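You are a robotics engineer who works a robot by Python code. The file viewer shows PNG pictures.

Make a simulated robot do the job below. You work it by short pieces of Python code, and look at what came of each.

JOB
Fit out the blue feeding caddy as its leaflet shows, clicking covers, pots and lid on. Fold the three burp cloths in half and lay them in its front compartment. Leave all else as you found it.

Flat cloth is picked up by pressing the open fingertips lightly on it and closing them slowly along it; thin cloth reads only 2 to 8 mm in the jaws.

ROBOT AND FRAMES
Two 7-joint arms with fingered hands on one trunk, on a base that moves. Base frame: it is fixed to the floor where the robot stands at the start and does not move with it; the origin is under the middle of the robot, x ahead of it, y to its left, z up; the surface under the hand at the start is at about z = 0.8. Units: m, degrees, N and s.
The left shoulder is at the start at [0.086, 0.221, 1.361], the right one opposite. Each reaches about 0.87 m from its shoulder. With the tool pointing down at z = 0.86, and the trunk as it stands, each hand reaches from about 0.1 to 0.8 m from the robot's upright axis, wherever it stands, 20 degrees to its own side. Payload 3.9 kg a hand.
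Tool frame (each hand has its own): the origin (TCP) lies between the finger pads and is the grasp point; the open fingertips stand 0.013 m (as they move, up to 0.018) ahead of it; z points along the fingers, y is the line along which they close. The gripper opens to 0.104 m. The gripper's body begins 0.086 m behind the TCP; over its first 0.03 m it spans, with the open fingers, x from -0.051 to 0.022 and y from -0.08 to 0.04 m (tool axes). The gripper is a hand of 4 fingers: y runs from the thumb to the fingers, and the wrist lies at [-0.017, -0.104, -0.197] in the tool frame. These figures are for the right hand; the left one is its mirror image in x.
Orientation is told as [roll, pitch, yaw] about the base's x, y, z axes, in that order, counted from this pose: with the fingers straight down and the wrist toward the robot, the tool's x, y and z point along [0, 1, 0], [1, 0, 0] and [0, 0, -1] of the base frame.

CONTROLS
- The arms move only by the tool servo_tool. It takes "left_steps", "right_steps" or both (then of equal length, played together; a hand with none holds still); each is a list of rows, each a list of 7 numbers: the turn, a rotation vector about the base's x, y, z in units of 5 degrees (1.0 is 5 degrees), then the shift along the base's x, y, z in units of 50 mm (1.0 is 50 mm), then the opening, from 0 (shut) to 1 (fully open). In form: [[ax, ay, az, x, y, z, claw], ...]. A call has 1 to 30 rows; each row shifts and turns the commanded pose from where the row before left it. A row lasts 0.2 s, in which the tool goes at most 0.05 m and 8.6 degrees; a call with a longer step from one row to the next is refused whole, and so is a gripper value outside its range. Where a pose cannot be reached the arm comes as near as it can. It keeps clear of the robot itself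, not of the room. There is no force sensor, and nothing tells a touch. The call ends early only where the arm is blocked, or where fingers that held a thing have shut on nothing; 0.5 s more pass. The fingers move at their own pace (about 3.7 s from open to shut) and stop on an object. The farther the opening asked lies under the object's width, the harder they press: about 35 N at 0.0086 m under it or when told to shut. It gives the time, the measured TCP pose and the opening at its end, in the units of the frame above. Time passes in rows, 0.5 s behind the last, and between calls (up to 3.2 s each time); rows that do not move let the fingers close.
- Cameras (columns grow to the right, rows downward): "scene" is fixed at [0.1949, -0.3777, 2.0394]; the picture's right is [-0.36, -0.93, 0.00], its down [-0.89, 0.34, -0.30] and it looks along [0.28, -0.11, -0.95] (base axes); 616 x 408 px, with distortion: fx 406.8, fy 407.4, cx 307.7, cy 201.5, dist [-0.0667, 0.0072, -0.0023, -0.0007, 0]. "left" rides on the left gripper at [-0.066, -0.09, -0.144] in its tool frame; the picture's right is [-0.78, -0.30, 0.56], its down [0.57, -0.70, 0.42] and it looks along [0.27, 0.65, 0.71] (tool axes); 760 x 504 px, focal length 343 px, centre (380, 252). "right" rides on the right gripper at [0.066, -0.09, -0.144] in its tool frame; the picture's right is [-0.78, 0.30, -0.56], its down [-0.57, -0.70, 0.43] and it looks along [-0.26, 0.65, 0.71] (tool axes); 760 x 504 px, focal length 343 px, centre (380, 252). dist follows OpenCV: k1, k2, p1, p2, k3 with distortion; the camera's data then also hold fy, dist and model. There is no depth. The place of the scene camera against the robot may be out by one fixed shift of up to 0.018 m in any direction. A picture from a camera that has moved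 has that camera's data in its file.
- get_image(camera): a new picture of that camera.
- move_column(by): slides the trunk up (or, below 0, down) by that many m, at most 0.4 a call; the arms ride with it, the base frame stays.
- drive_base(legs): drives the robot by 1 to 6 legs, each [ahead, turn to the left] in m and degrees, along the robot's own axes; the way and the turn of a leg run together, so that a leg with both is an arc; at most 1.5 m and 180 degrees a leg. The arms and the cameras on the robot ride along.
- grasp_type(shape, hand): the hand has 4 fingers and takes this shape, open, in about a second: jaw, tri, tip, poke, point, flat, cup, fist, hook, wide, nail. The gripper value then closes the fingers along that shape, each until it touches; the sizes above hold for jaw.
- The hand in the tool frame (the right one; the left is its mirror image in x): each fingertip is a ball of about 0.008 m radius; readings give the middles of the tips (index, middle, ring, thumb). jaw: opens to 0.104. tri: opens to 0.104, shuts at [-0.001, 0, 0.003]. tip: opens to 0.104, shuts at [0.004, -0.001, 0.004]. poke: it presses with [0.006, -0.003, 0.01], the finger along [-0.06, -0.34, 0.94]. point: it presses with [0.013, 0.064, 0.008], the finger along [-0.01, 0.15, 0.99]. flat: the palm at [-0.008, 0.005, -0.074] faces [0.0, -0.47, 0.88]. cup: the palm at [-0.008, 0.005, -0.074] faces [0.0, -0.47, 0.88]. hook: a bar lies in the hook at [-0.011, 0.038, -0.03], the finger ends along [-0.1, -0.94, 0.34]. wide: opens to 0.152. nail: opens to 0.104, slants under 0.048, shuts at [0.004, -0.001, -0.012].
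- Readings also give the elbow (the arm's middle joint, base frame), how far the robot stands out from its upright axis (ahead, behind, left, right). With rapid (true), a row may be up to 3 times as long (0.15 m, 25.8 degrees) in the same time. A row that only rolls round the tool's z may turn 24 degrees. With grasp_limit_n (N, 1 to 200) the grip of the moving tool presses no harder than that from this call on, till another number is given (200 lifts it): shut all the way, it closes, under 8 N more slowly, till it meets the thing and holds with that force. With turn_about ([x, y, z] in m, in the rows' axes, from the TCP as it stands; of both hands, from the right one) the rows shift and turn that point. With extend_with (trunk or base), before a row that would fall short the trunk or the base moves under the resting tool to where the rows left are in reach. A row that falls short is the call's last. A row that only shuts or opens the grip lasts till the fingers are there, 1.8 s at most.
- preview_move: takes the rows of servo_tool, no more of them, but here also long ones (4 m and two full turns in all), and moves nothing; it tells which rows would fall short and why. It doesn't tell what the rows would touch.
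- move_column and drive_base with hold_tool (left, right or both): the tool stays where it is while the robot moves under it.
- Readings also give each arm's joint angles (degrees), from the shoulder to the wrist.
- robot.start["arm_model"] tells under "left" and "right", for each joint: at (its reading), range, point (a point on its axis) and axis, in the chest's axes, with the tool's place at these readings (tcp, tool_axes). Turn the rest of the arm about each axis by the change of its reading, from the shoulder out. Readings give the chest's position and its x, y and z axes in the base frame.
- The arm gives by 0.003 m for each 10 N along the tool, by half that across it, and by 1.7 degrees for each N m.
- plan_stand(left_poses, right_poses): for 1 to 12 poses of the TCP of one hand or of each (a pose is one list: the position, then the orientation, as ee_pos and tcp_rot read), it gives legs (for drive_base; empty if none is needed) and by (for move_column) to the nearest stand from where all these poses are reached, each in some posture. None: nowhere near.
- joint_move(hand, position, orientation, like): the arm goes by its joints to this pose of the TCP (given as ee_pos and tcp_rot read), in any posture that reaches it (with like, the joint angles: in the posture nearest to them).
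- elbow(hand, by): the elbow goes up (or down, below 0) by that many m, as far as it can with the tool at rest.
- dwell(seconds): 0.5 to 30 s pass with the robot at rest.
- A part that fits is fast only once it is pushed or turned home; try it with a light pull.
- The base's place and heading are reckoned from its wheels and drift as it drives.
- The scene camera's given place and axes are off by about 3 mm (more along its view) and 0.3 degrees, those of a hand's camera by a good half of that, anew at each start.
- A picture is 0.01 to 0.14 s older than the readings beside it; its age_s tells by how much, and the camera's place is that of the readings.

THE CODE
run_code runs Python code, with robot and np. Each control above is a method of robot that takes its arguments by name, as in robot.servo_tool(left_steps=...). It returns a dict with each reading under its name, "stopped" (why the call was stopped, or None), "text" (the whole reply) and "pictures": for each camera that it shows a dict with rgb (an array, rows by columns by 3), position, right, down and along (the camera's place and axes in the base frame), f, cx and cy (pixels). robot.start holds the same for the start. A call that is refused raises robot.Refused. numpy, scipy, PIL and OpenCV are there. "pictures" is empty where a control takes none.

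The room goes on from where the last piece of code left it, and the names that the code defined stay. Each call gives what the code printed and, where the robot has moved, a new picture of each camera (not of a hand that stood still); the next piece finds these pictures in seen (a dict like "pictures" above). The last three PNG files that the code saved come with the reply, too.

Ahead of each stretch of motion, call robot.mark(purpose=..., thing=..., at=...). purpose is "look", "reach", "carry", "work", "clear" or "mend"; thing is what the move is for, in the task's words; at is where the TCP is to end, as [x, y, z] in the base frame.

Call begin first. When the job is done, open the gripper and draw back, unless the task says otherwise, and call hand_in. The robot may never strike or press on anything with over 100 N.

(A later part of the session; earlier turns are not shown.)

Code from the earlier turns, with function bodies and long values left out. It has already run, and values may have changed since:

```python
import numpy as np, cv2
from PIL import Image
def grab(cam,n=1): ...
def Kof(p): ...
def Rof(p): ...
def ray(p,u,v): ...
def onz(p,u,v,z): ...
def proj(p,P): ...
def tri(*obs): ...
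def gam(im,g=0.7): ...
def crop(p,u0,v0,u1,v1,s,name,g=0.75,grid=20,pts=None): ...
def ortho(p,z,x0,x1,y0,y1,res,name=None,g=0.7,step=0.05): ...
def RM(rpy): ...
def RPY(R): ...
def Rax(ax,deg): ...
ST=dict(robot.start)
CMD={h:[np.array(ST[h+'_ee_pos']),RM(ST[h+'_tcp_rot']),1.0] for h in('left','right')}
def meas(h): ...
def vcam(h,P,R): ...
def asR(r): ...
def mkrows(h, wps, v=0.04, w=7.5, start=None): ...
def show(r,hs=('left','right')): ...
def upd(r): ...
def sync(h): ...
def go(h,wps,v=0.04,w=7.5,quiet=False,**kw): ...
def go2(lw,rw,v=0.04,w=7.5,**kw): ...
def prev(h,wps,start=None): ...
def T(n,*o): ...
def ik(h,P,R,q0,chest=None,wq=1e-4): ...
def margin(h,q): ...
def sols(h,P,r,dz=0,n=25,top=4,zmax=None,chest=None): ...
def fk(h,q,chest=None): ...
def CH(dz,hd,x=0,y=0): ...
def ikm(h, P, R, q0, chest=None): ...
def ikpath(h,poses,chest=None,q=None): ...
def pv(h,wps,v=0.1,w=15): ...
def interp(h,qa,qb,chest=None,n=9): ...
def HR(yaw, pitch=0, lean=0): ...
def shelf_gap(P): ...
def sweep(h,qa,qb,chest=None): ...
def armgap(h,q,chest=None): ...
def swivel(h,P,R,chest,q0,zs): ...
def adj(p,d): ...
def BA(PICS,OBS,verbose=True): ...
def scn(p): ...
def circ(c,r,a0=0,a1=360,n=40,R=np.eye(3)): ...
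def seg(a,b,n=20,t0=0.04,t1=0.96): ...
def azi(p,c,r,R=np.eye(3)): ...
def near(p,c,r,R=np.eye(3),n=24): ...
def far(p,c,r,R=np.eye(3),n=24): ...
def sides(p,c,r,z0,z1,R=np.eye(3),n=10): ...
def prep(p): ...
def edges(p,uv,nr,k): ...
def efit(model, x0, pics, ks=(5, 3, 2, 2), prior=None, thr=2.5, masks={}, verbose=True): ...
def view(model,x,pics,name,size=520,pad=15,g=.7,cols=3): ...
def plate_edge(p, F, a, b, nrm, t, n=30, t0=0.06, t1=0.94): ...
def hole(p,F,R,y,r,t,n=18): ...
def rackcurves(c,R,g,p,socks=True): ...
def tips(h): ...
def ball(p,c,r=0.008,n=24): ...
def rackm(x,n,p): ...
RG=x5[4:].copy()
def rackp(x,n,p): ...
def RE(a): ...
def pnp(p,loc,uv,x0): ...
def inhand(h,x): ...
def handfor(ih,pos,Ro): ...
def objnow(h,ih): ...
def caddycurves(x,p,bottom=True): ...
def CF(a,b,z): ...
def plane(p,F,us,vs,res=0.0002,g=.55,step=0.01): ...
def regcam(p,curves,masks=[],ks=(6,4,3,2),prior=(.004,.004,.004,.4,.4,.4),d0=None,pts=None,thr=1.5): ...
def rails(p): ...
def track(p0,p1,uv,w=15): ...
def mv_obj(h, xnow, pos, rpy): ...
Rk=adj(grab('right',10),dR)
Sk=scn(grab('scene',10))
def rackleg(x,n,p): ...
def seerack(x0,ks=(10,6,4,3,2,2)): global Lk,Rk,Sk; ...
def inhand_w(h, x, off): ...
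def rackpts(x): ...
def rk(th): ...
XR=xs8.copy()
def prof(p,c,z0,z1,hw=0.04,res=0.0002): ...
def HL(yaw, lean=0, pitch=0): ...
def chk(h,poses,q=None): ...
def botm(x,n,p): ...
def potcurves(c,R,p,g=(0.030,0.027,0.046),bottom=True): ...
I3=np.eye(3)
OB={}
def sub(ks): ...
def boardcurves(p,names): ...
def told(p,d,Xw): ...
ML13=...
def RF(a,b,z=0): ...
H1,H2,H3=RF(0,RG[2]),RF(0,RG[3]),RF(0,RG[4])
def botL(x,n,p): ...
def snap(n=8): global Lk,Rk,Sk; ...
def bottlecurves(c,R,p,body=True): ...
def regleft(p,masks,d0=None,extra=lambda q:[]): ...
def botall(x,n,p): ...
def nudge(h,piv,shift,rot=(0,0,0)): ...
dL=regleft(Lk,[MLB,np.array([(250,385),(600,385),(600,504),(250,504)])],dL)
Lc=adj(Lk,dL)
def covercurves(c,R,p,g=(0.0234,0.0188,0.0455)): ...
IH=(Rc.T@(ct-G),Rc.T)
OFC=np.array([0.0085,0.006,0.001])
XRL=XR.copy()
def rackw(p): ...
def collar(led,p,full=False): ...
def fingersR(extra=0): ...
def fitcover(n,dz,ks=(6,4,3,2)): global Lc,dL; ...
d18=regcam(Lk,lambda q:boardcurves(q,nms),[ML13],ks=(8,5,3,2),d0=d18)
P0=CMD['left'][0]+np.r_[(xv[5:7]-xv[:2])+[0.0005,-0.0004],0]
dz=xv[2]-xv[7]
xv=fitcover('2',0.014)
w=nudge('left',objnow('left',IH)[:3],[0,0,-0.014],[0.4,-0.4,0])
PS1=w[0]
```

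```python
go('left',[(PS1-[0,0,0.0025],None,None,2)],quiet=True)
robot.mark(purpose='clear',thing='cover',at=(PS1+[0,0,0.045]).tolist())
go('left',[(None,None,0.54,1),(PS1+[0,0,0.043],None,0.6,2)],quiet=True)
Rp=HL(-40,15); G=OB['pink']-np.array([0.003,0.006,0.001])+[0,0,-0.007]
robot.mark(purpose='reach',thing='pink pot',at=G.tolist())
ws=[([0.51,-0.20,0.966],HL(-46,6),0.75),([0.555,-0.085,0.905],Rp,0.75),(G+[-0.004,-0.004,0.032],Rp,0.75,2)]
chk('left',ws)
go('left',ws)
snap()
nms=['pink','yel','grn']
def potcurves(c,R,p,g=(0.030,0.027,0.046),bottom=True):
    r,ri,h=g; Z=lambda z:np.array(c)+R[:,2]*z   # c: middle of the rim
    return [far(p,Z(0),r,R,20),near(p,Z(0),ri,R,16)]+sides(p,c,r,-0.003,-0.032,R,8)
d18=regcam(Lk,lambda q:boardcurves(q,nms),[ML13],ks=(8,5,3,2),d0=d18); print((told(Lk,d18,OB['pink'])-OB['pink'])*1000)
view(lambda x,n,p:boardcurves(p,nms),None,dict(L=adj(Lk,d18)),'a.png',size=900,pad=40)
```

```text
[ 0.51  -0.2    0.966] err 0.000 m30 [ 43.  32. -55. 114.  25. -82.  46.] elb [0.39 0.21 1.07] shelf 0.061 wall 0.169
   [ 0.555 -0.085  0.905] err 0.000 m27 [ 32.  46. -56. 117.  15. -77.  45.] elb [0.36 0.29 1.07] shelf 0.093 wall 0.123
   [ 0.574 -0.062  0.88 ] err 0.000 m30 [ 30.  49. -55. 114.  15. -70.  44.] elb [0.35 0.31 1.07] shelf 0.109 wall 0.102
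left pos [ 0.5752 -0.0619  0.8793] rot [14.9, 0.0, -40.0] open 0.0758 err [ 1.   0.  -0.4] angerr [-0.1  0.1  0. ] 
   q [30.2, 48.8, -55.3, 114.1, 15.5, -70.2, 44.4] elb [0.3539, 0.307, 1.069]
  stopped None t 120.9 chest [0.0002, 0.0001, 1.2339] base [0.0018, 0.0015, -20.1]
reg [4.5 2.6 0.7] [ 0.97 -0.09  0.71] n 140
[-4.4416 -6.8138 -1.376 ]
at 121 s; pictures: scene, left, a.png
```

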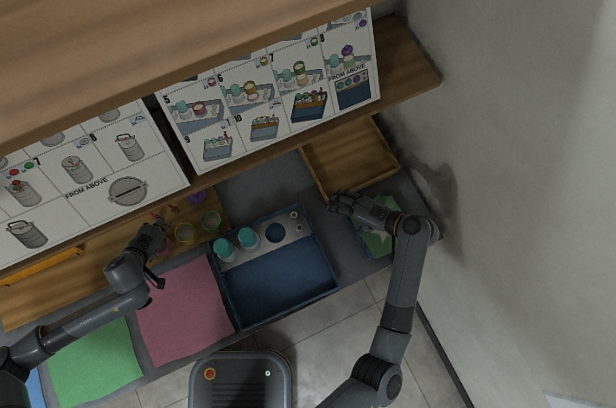

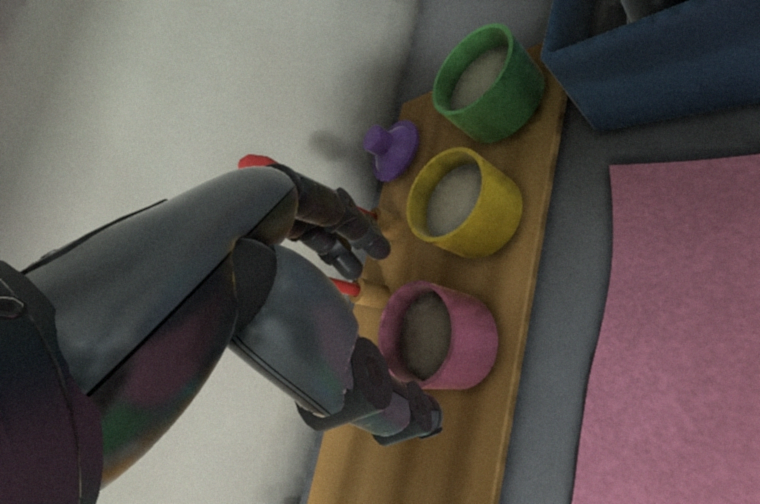

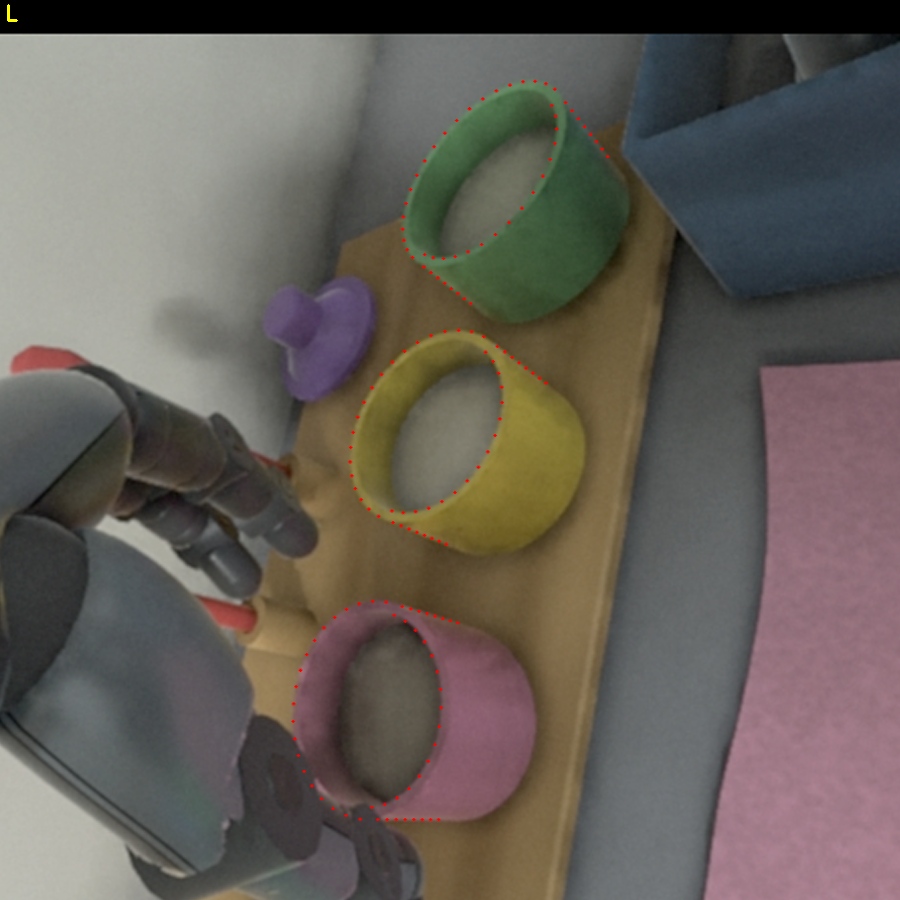

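```python
ct=told(Lk,d18,OB['pink']); G=ct+np.r_[-0.001*Rp[:2,1]-0.001*Rp[:2,0]-[0.001,0],-0.0085]; print(G)
robot.mark(purpose='reach',thing='pink pot',at=G.tolist())
go('left',[(G,None,0.75,3),(None,None,0.35,2)],grasp_limit_n=16)
print(ST['left_fingertips'])
Lg=grab('left',4); Gm=meas('left')[0]
if 0.044<ST['left_opening']<0.062:
    robot.mark(purpose='carry',thing='pink pot',at=(H3-OFC+[0,0,0.005]).tolist())
    go('left',[(G+[0,0,0.015],None,None,2),(G+[-0.005,-0.01,0.06],None,None,3)])
Lk=grab('left',4)
Image.fromarray(np.hstack([cv2.resize(gam(q['rgb'])[200:440,280:540],None,fx=3,fy=3,interpolation=cv2.INTER_CUBIC) for q in(Lg,Lk)])).save('a.png')
```

```text
[ 0.5744 -0.0589  0.8458]
left pos [ 0.5758 -0.0593  0.8452] rot [14.9, -0.1, -40.0] open 0.051 err [ 1.4 -0.4 -0.6] angerr [-0.1 -0.  -0. ] 
   q [28.1, 47.2, -57.0, 110.0, 11.9, -66.0, 45.2] elb [0.345, 0.3052, 1.058]
  stopped None t 123.4 chest [0.0001, -0.0002, 1.2339] base [0.0018, 0.0015, -20.1]
[[-0.0101, 0.033, 0.0031], [0.0112, 0.0352, 0.0038], [0.0306, -0.007, -0.061], [0.0012, -0.0353, 0.0028]]
left pos [ 0.5704 -0.0694  0.9057] rot [14.9, -0.1, -40.0] open 0.051 err [ 1.  -0.5 -0.1] angerr [-0.1 -0.  -0. ] 
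   q [32.2, 48.9, -54.2, 117.0, 17.8, -74.1, 44.2] elb [0.3609, 0.303, 1.0751]
  stopped None t 124.8 chest [0.0002, -0.0003, 1.2333] base [0.0018, 0.0015, -20.1]
at 125 s; pictures: scene, left, a.png
```

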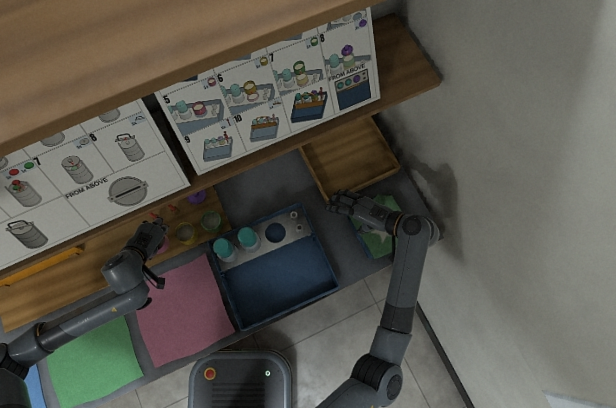

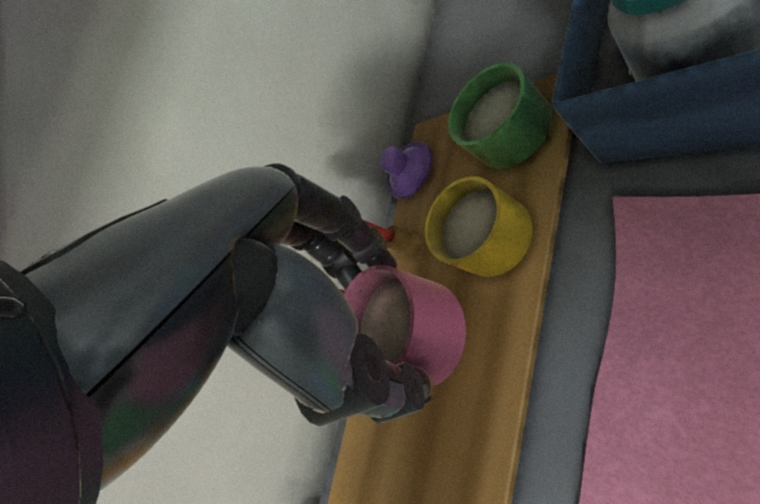

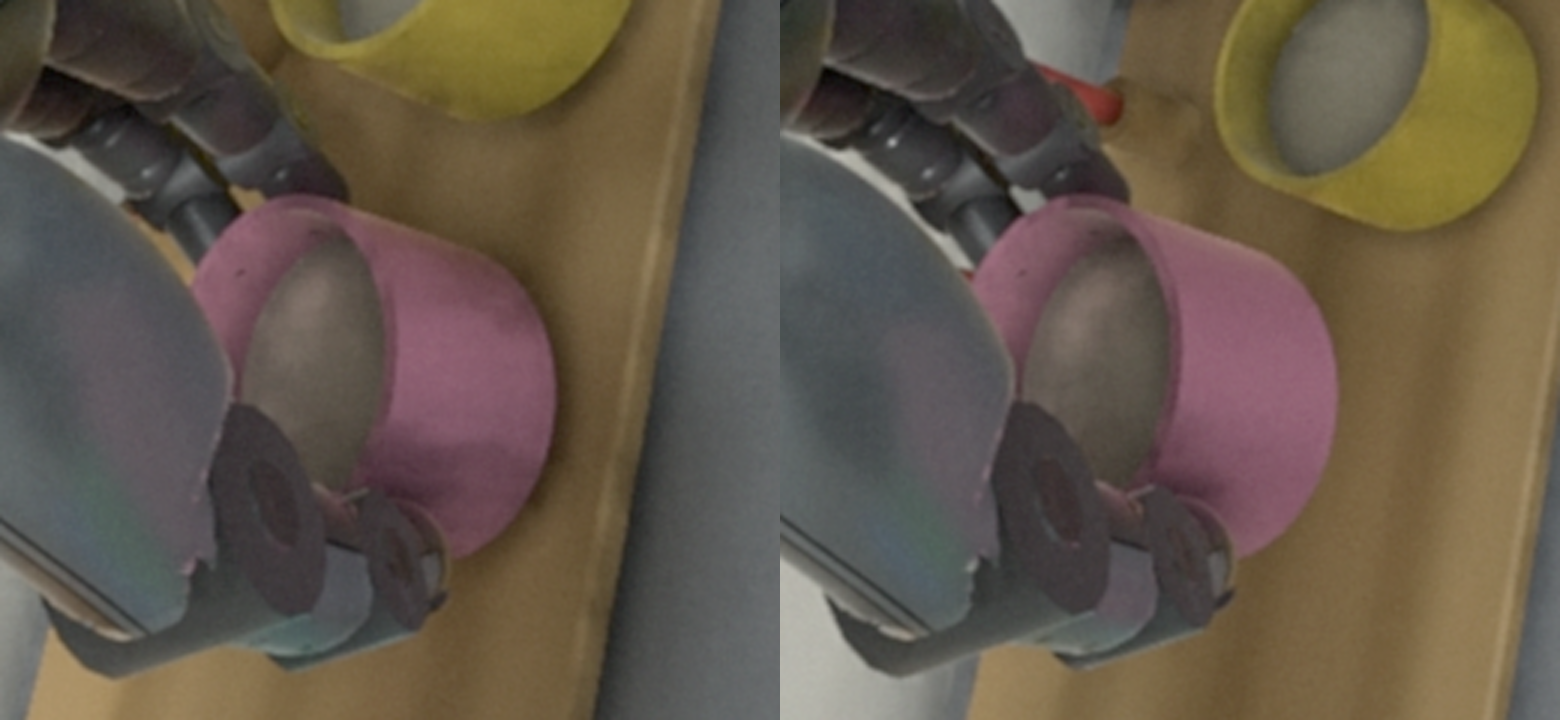

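```python
IH=(Rp.T@(ct-G-[0.001,0,-0.0006]),Rp.T)
OFC=np.array([0.009,0.0075,0.001]); Ht=H3-OFC; Yp=Rax([0,0,1],-20)
ws=[handfor(IH,[0.515,-0.15,0.995],Rax([0,0,1],-8)),handfor(IH,[0.485,-0.27,1.003],Rax([0,0,1],-16)),handfor(IH,np.r_[Ht[:2]-[0,0.006],0.998],Yp),handfor(IH,np.r_[Ht[:2]-[0,0.003],0.94],Yp),handfor(IH,Ht+[0,0,0.052],Yp)]
chk('left',ws)
go('left',[(*w,None) for w in ws[:3]]+[(*ws[3],None,3),(*ws[4],None,3)],v=0.035)
snap()
crop(Rk,140,100,330,290,4,'b.png'); crop(Lk,280,150,600,470,3,'c.png')
```

```text
[ 0.514 -0.15   0.986] err 0.000 m22 [ 43.  40. -56. 122.  23. -87.  43.] elb [0.39 0.24 1.08] shelf 0.065 wall 0.171
   [ 0.484 -0.27   0.994] err 0.000 m29 [ 55.  23. -62. 106.  25. -86.  41.] elb [0.41 0.13 1.09] shelf 0.091 wall 0.214
   [ 0.484 -0.4    0.989] err 0.000 m25 [ 69.   2. -64.  74.  29. -74.  37.] elb [0.38 0.02 1.13] shelf 0.097 wall 0.225
   [ 0.484 -0.397  0.931] err 0.000 m25 [ 64.   2. -69.  70.  25. -68.  39.] elb [0.37 0.02 1.11] shelf 0.123 wall 0.225
   [ 0.484 -0.394  0.881] err 0.000 m23 [ 61.   0. -72.  66.  22. -63.  41.] elb [0.36 0.03 1.09] shelf 0.155 wall 0.225
left pos [ 0.4856 -0.3938  0.8808] rot [14.8, -0.1, -60.0] open 0.0508 err [ 1.6 -0.3 -0.6] angerr [-0.2  0.1 -0. ] 
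   q [61.2, 0.2, -72.4, 65.4, 22.6, -62.3, 41.2] elb [0.359, 0.026, 1.0951]
  stopped None t 128.9 chest [0.0002, -0.0003, 1.2339] base [0.0018, 0.0015, -20.1]
at 129 s; pictures: scene, left, b.png, c.png
```

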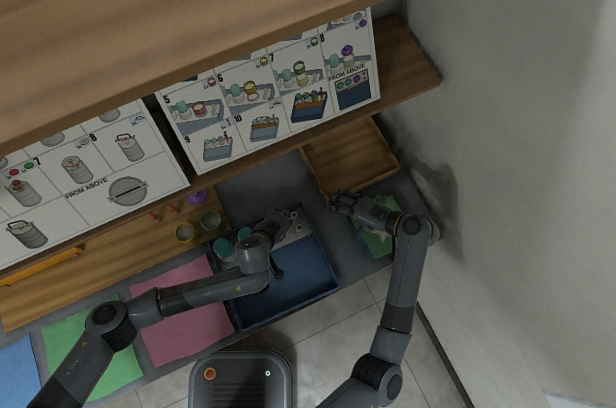

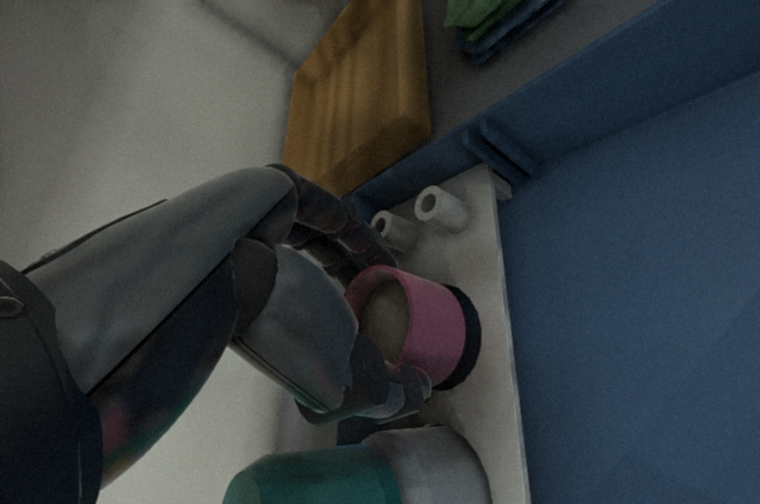

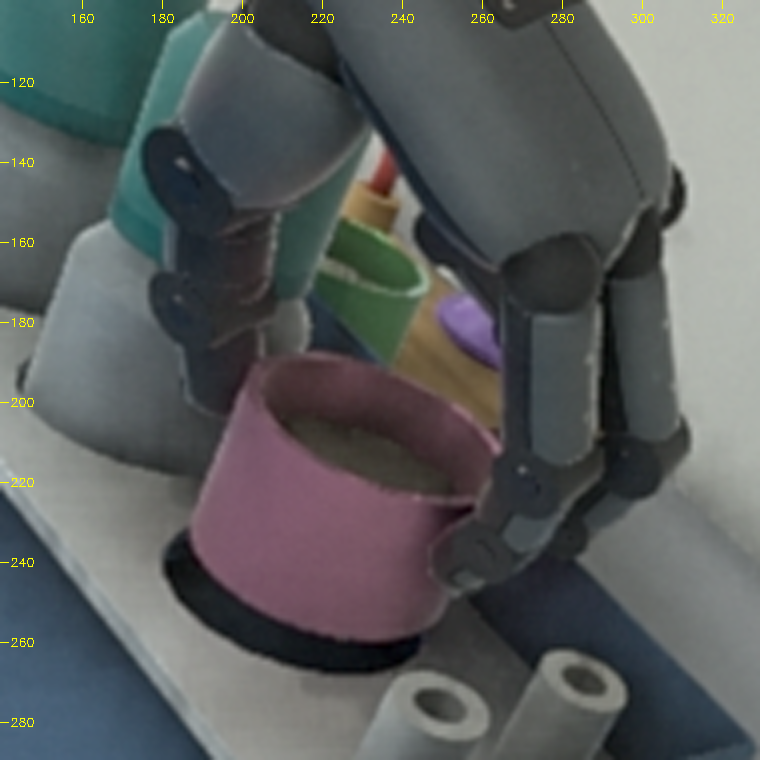

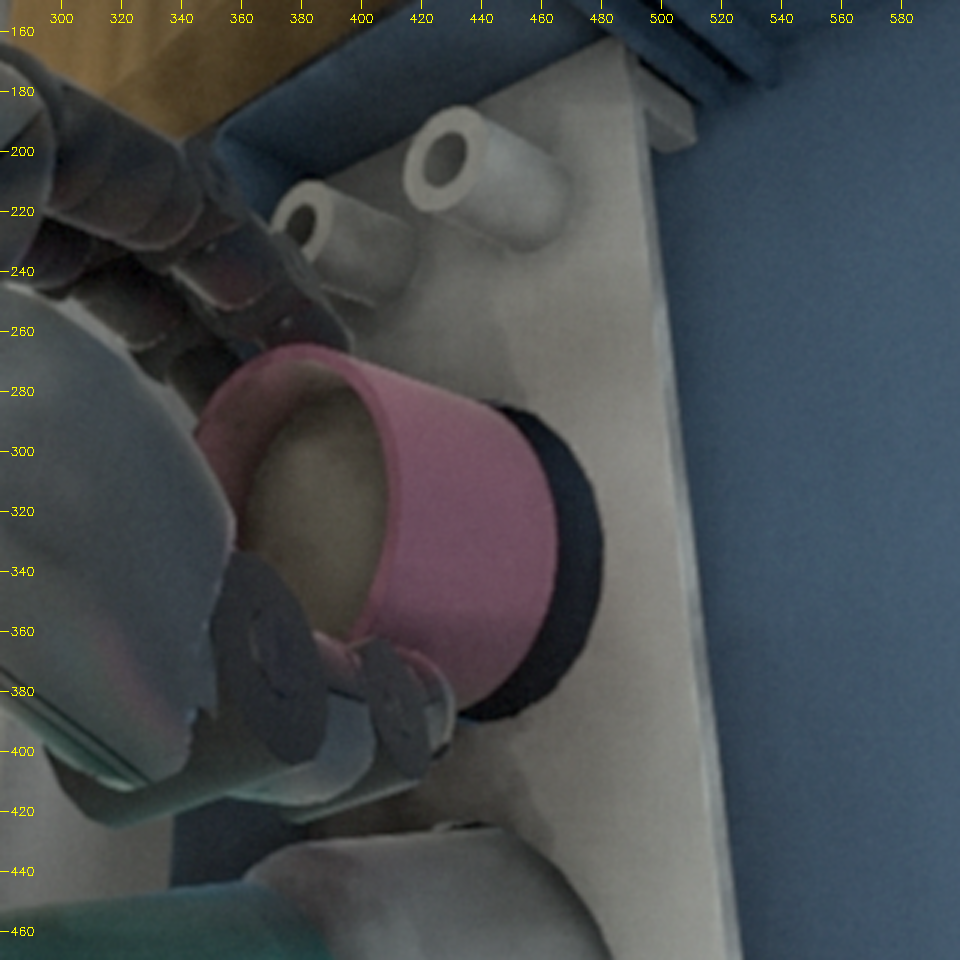

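```python
MLP=np.array([(0,255),(270,162),(300,170),(372,225),(398,262),(380,260),(343,292),(360,330),(385,360),(420,362),(434,390),(415,412),(315,428),(230,350),(130,480),(100,504),(0,504)],np.float32)
MLPall=np.array([(0,255),(270,162),(300,170),(372,225),(398,262),(450,283),(468,330),(455,375),(434,395),(415,412),(470,420),(495,470),(495,504),(0,504)],np.float32)
def pot2(c,R,p,hw=0.040):
    return potcurves(c,R,p)+[near(p,np.array(c)-R[:,2]*hw,0.030,R,20)]
def fitpot(x0,tgt,tcurves,ks=(8,5,3,2)):
    global dL,Lc
    dL=regcam(Lk,lambda q:rackw(q)[6:],[MLPall],ks=(10,6,4,3,2),prior=(.008,.008,.008,.5,.5,.5),d0=[.007,.005,-.001,-.2,-.2,.7]); Lc=adj(Lk,dL)
    def m(x,nm,p): return pot2(x[:3],RE([x[3],x[4],0]),p,x[8])+tcurves(x[5:8],p)
    x=efit(m,np.r_[x0,0,0,tgt,0.040],dict(L=Lc,R=Rk),ks=ks,masks=dict(L=[MLP],R=fingersR()),prior=np.array([.005,.005,.005,3,3,.002,.002,.001,.002]))
    print('pot',x[:5],x[8],'target',x[5:8],'rel',(x[:3]-x[5:8])*1000)
    view(m,x,dict(L=Lc,R=Rk),'a.png',size=750,pad=15); return x
def holec(c,p):
    a,_=azi(p,c,0.0308); return [circ(c,0.0308,a-75,a+75,24)]
xp=fitpot(H3+[0,0,0.051],H3,holec)
```

```text
reg [10.7  5.  -0.9] [-0.6   0.3   0.53] n 64
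L 63 / 96 med 0.24 | R 76 / 96 med 0.47 | 
pot [ 0.4956 -0.3874  0.8897  0.0321 -0.2372] 0.0394173533082669 target [ 0.494  -0.3872  0.8401] rel [ 1.5554 -0.2018 49.6088]
at 129 s; pictures: a.png
```

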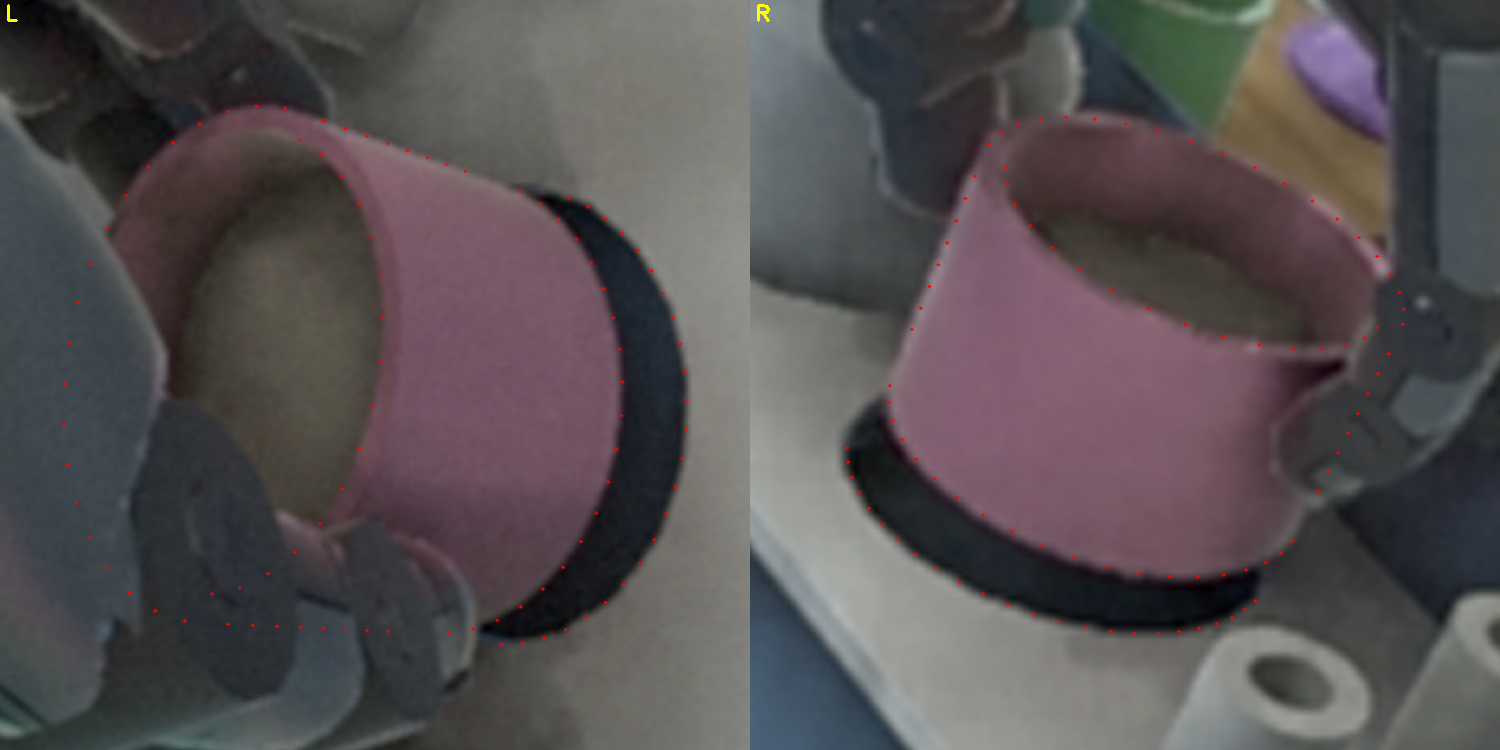

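```python
P0=CMD['left'][0]+np.r_[(xp[5:7]-xp[:2]),0]; dz=xp[2]-0.861
go('left',[(P0-[0,0,0.003],None,None,1),(P0-[0,0,dz],None,None,6)])
snap(); crop(Rk,140,130,330,320,4,'b.png'); crop(Lk,280,150,600,470,3,'c.png')
```

```text
left pos [ 0.4844 -0.3938  0.8524] rot [14.8, -0.1, -59.9] open 0.0506 err [ 1.9 -0.5 -0.3] angerr [-0.2  0.1  0.1] 
   q [59.5, -1.4, -74.2, 61.3, 20.8, -58.9, 42.2] elb [0.3499, 0.0241, 1.0869]
  stopped None t 130.5 chest [0.0001, -0.0004, 1.2339] base [0.0018, 0.0015, -20.1]
at 131 s; pictures: scene, left, b.png, c.png
```

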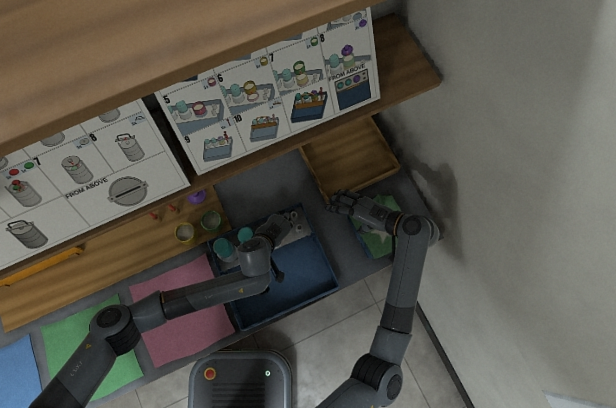

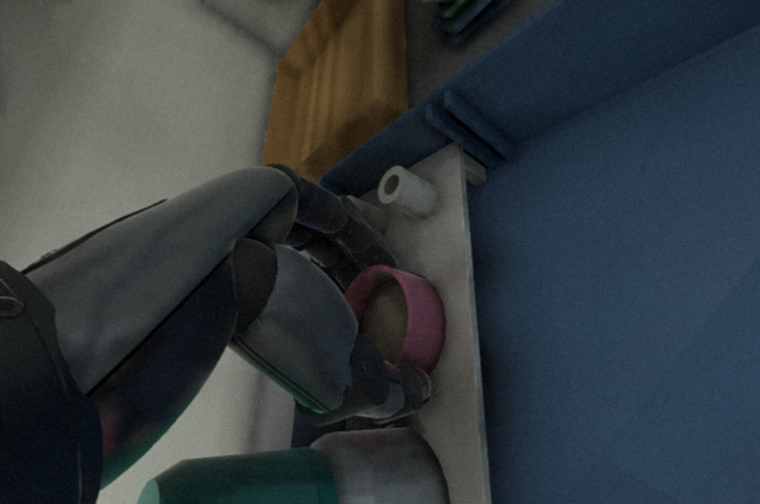

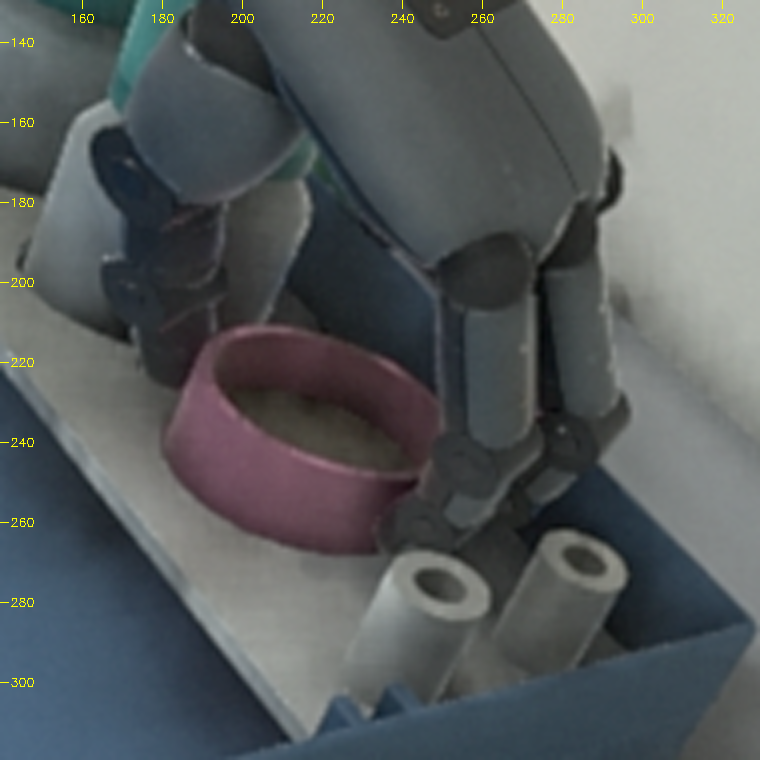

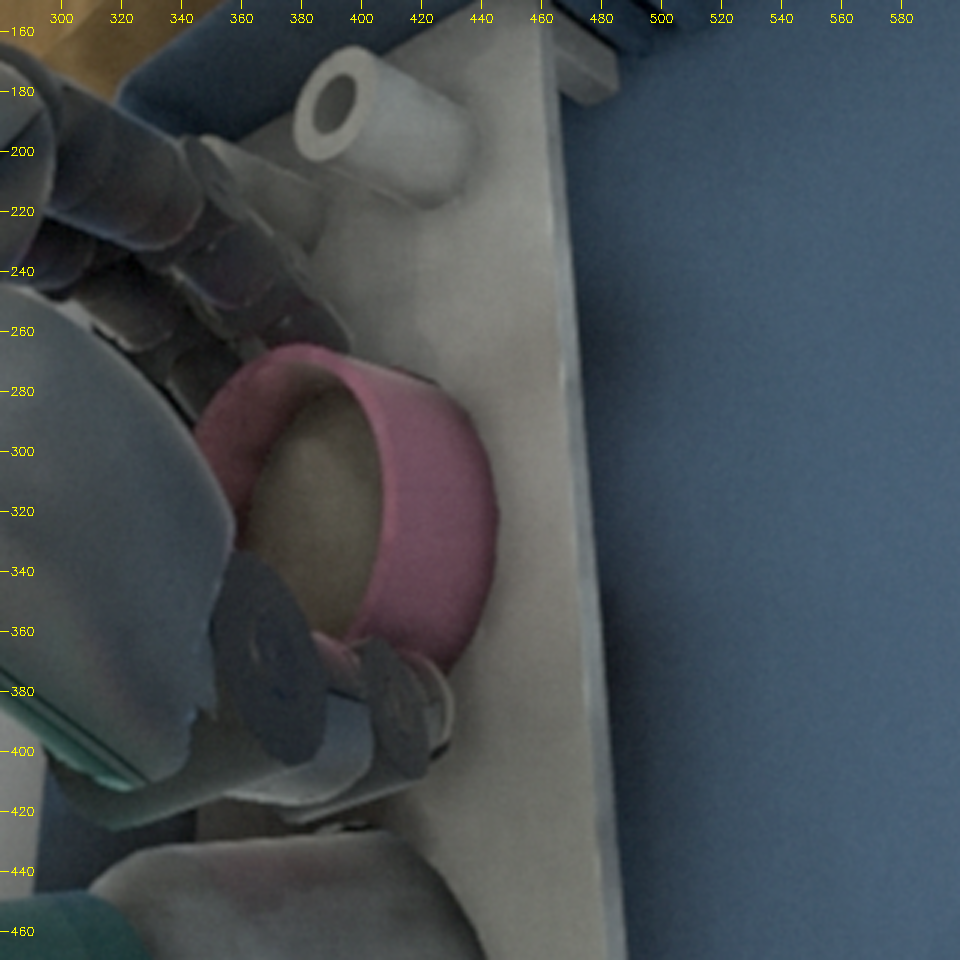

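```python
P1=CMD['left'][0]-[0,0,0.004]
go('left',[(P1,None,None,2)])
robot.mark(purpose='clear',thing='pink pot',at=(P1+[0,0,0.12]).tolist())
go('left',[(P1+[0,0,0.0005],None,0.62,2),(P1+[0,-0.002,0.03],None,0.62,2),(P1+[-0.002,-0.005,0.115],HL(-56,12),0.66,3)],quiet=True)
Ry=HL(-42,4); G=OB['yel']-np.array([0.0055,0.007,0.001])+[0,0,-0.015]
robot.mark(purpose='reach',thing='yellow pot',at=G.tolist())
ws=[([0.505,-0.27,0.972],HL(-48,8),0.75),([0.555,-0.17,0.945],Ry,0.75),(G+[-0.002,-0.002,0.038],Ry,0.75,2)]
chk('left',ws)
go('left',ws)
snap()
nms=['yel','grn']
d18=regcam(Lk,lambda q:boardcurves(q,nms),[ML13],ks=(8,5,3,2),d0=d18); print((told(Lk,d18,OB['yel'])-OB['yel'])*1000)
view(lambda x,n,p:boardcurves(p,nms),None,dict(L=adj(Lk,d18)),'a.png',size=800,pad=40)
PK=efit(lambda x,n,p:potcurves(x,I3,p)[:2],np.r_[H3[:2],0.8525],dict(R=Rk,S=Sk),ks=(4,3,2)); print(PK)
view(lambda x,n,p:potcurves(x,I3,p)[:2],PK,dict(R=Rk,S=Sk),'b.png',size=500)
```

```text
left pos [ 0.484  -0.3944  0.8518] rot [14.9, -0.5, -60.0] open 0.0504 err [ 1.5 -1.1  3.1] angerr [-0.5 -0.2 -0. ] 
   q [59.3, -1.6, -74.3, 61.1, 20.3, -58.5, 42.5] elb [0.349, 0.0241, 1.086]
  stopped None t 131.1 chest [-0.0001, 0.0003, 1.234] base [0.0018, 0.0015, -20.1]
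   [ 0.505 -0.27   0.972] err 0.000 m32 [ 51.  21. -58. 101.  24. -83.  45.] elb [0.39 0.14 1.08] shelf 0.069 wall 0.182
   [ 0.555 -0.17   0.945] err 0.000 m34 [ 40.  35. -51. 110.  26. -77.  43.] elb [0.38 0.23 1.06] shelf 0.045 wall 0.120
   [ 0.581 -0.144  0.877] err 0.000 m41 [ 35.  37. -52. 103.  23. -66.  41.] elb [0.36 0.25 1.05] shelf 0.105 wall 0.092
left pos [ 0.5818 -0.1443  0.8768] rot [4.0, -0.1, -42.1] open 0.0785 err [ 1.3  0.2 -0.4] angerr [-0.1 -0.1 -0.1] 
   q [36.1, 38.2, -54.1, 103.1, 24.0, -65.0, 42.4] elb [0.3702, 0.2501, 1.0559]
  stopped None t 136.1 chest [0.0003, 0.0002, 1.2335] base [0.0018, 0.0015, -20.1]
reg [ 4.9  3.4 -1.8] [ 0.74 -0.36  0.53] n 82
[-5.85   -6.5569  1.104 ]
R 30 / 36 med 0.33 | S 27 / 36 med 0.24 | 
[ 0.494  -0.3886  0.8518]
at 136 s; pictures: scene, left, a.png, b.png
```

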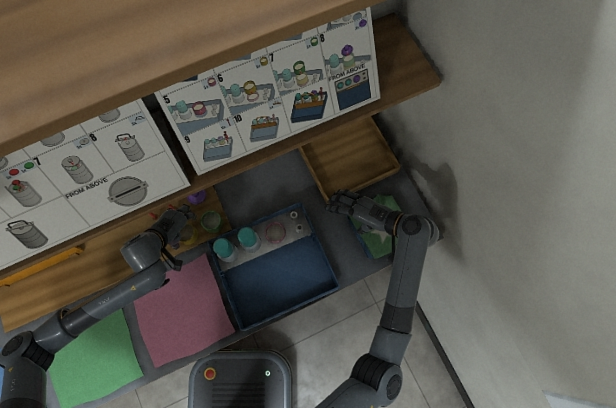

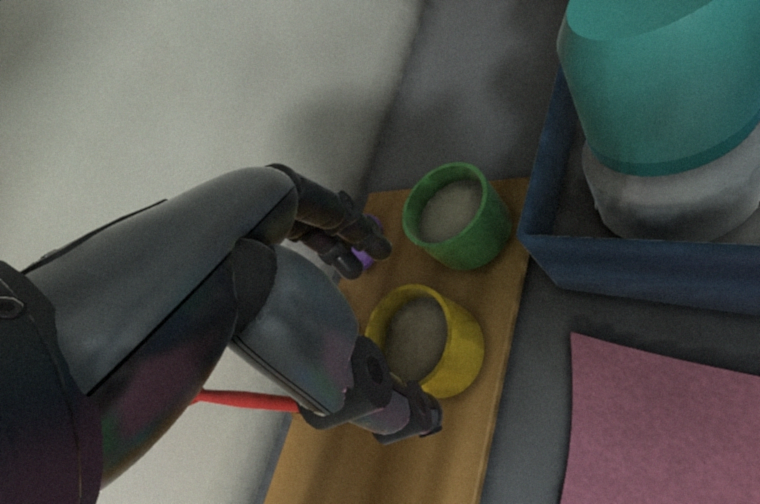

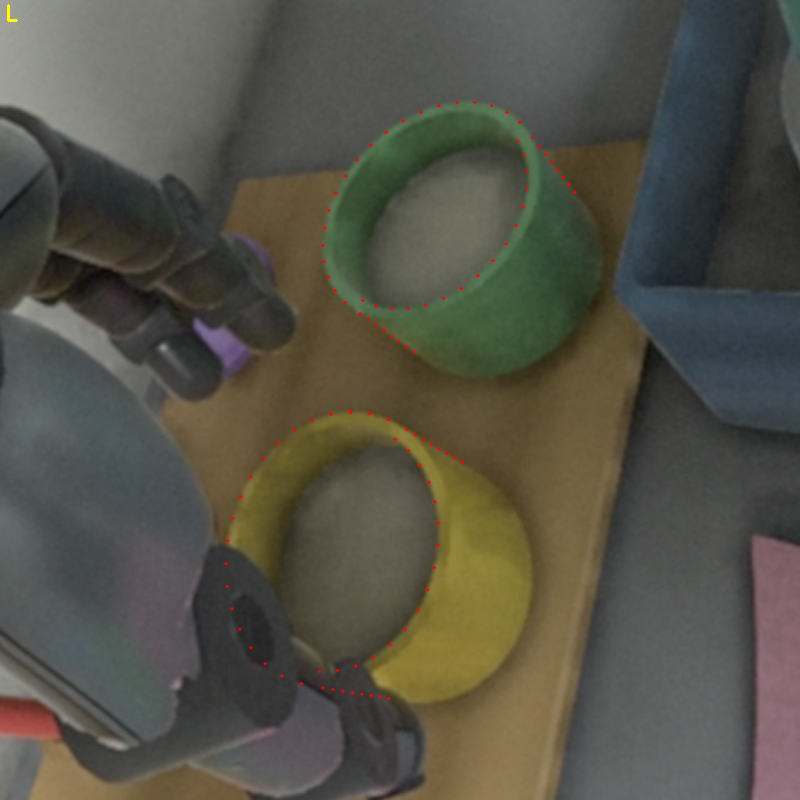

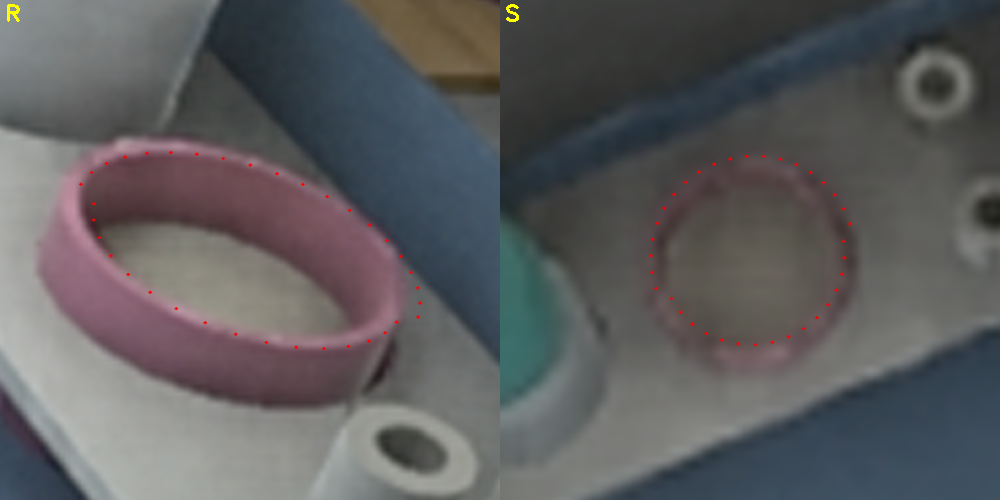

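```python
PK=efit(lambda x,n,p:potcurves(x,I3,p)[:2]+[near(p,x-[0,0,0.0005],0.030)],np.r_[H3[:2]-[0.003,0],0.8525],dict(R=Rk,S=Sk),ks=(3,2,2)); print(PK)
XR2=efit(lambda x,n,p:rackcurves(np.r_[x[:2],XR[2]],RE([XR[3],XR[4],x[2]]),RG,p)[6:7]+rackcurves(np.r_[x[:2],XR[2]],RE([XR[3],XR[4],x[2]]),RG,p)[10:],XR[[0,1,5]],dict(R=Rk,S=Sk),ks=(5,3,2)); print(XR2,XR)
XRL[:2]=XR2[:2]; XRL[5]=XR2[2]
ct=told(Lk,d18,OB['yel']); ct[2]=0.8545; G=ct+np.r_[-0.001*Ry[:2,1]-[0.001,0],-0.016]; print(G)
robot.mark(purpose='reach',thing='yellow pot',at=G.tolist())
go('left',[(G,None,0.75,3),(None,None,0.3,2)],grasp_limit_n=30)
IH=(Ry.T@(ct-G-[0.001,0,-0.0006]),Ry.T)
def potpath(tgt,h,Yp):
    Ht=tgt-OFC
    return [handfor(IH,[0.53,-0.19,1.005],Rax([0,0,1],-5)),handfor(IH,[0.487,-0.29,1.005],Rax([0,0,1],-10)),handfor(IH,np.r_[Ht[:2]-[0,0.003],1.0],Yp),handfor(IH,Ht+[0,0,h],Yp)]
OFC=np.array([0.0105,0.0075,0.001]); Yp=Rax([0,0,1],-16)
ws=potpath(PK,0.052,Yp); w0=[(G+[0,0,0.02],Ry,None,2),(G+[-0.025,0,0.085],Ry,None,3)]
chk('left',w0+ws)
```

```text
R 49 / 60 med 0.26 | S 31 / 60 med 0.43 | 
[ 0.4905 -0.3887  0.8551]
R 72 / 74 med 0.02 | S 74 / 74 med 0.01 | 
[ 0.4921 -0.3458  3.0973] [ 0.4923 -0.3463  0.8395  0.2919 -1.1561  2.9933]
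[ 0.5804 -0.1414  0.8385]
left pos [ 0.5818 -0.1414  0.8378] rot [4.0, -0.2, -42.1] open 0.0458 err [ 1.4 -0.  -0.7] angerr [-0.1 -0.1 -0.1] 
   q [33.7, 36.6, -55.8, 98.8, 20.7, -60.2, 42.7] elb [0.36, 0.2491, 1.0441]
  stopped None t 138.7 chest [0.0002, -0.0003, 1.2335] base [0.0018, 0.0015, -20.1]
   [ 0.58  -0.141  0.858] err 0.000 m43 [ 35.  38. -55. 101.  22. -63.  43.] elb [0.36 0.25 1.05] shelf 0.123 wall 0.092
   [ 0.555 -0.141  0.924] err 0.000 m31 [ 36.  40. -52. 113.  26. -73.  44.] elb [0.37 0.26 1.06] shelf 0.064 wall 0.117
   [ 0.529 -0.189  0.988] err 0.000 m30 [ 45.  35. -51. 114.  31. -81.  43.] elb [0.4  0.22 1.08] shelf 0.026 wall 0.147
   [ 0.486 -0.289  0.988] err 0.000 m34 [ 54.  21. -58. 102.  29. -81.  45.] elb [0.4  0.13 1.09] shelf 0.065 wall 0.199
   [ 0.479 -0.398  0.983] err 0.000 m28 [ 65.   5. -60.  76.  34. -71.  39.] elb [0.38 0.03 1.12] shelf 0.073 wall 0.216
   [ 0.479 -0.395  0.889] err 0.000 m25 [ 59.   2. -67.  69.  28. -61.  41.] elb [0.36 0.04 1.09] shelf 0.13 wall 0.216
at 139 s; pictures: scene, left
```

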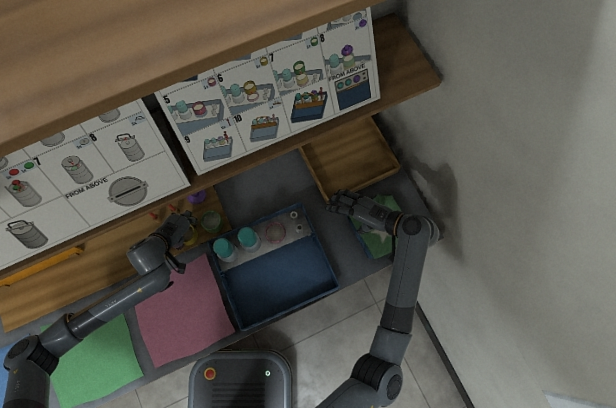

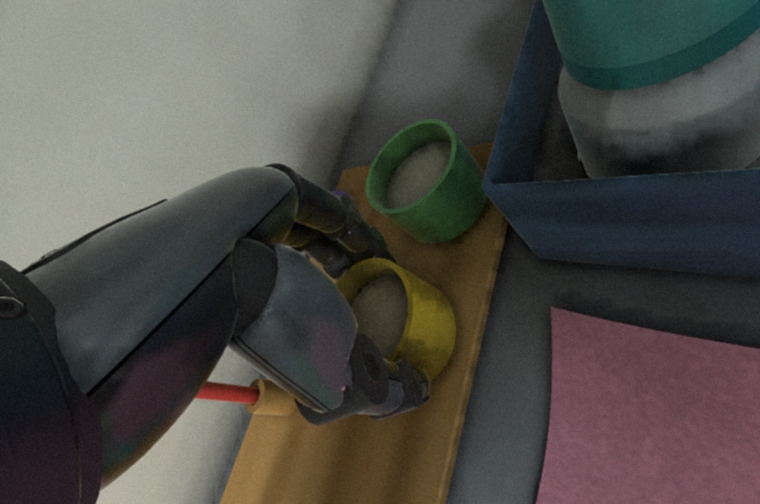

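```python
ws[0]=handfor(IH,[0.518,-0.165,1.0],Rax([0,0,1],-5))
robot.mark(purpose='carry',thing='yellow pot',at=(ws[-1][0]-[0,0,0.012]).tolist())
go('left',w0+[(*w,None) for w in ws[:3]]+[(*ws[3],None,4)],v=0.035)
snap()
def rimc(c,p):
    a,_=azi(p,c,0.03); return [near(p,c,0.030,n=20),circ(c,0.027,a-70,a+70,16)]+sides(p,c,0.030,-0.002,-0.011,I3,4)
xp=fitpot(PK+[0,0,0.052],PK,rimc)
crop(Rk,140,130,330,320,4,'b.png')
```

```text
left pos [ 0.4814 -0.3957  0.8887] rot [4.1, 0.2, -57.7] open 0.0451 err [ 2.  -0.4 -0.8] angerr [0.2 0.  0.3] 
   q [58.8, 2.0, -66.4, 68.0, 27.9, -60.6, 40.6] elb [0.362, 0.038, 1.0891]
  stopped None t 143.2 chest [0.0003, -0.0003, 1.2345] base [0.0018, 0.0015, -20.1]
reg [10.   5.8 -1.4] [-0.71  0.32  0.69] n 62
L 55 / 116 med 0.31 | R 79 / 116 med 0.45 | 
pot [ 0.49   -0.3886  0.9058 -0.9446 -0.2277] 0.0405606883771616 target [ 0.4886 -0.3877  0.8637] rel [ 1.4258 -0.8532 42.1063]
at 143 s; pictures: scene, left, a.png, b.png
```

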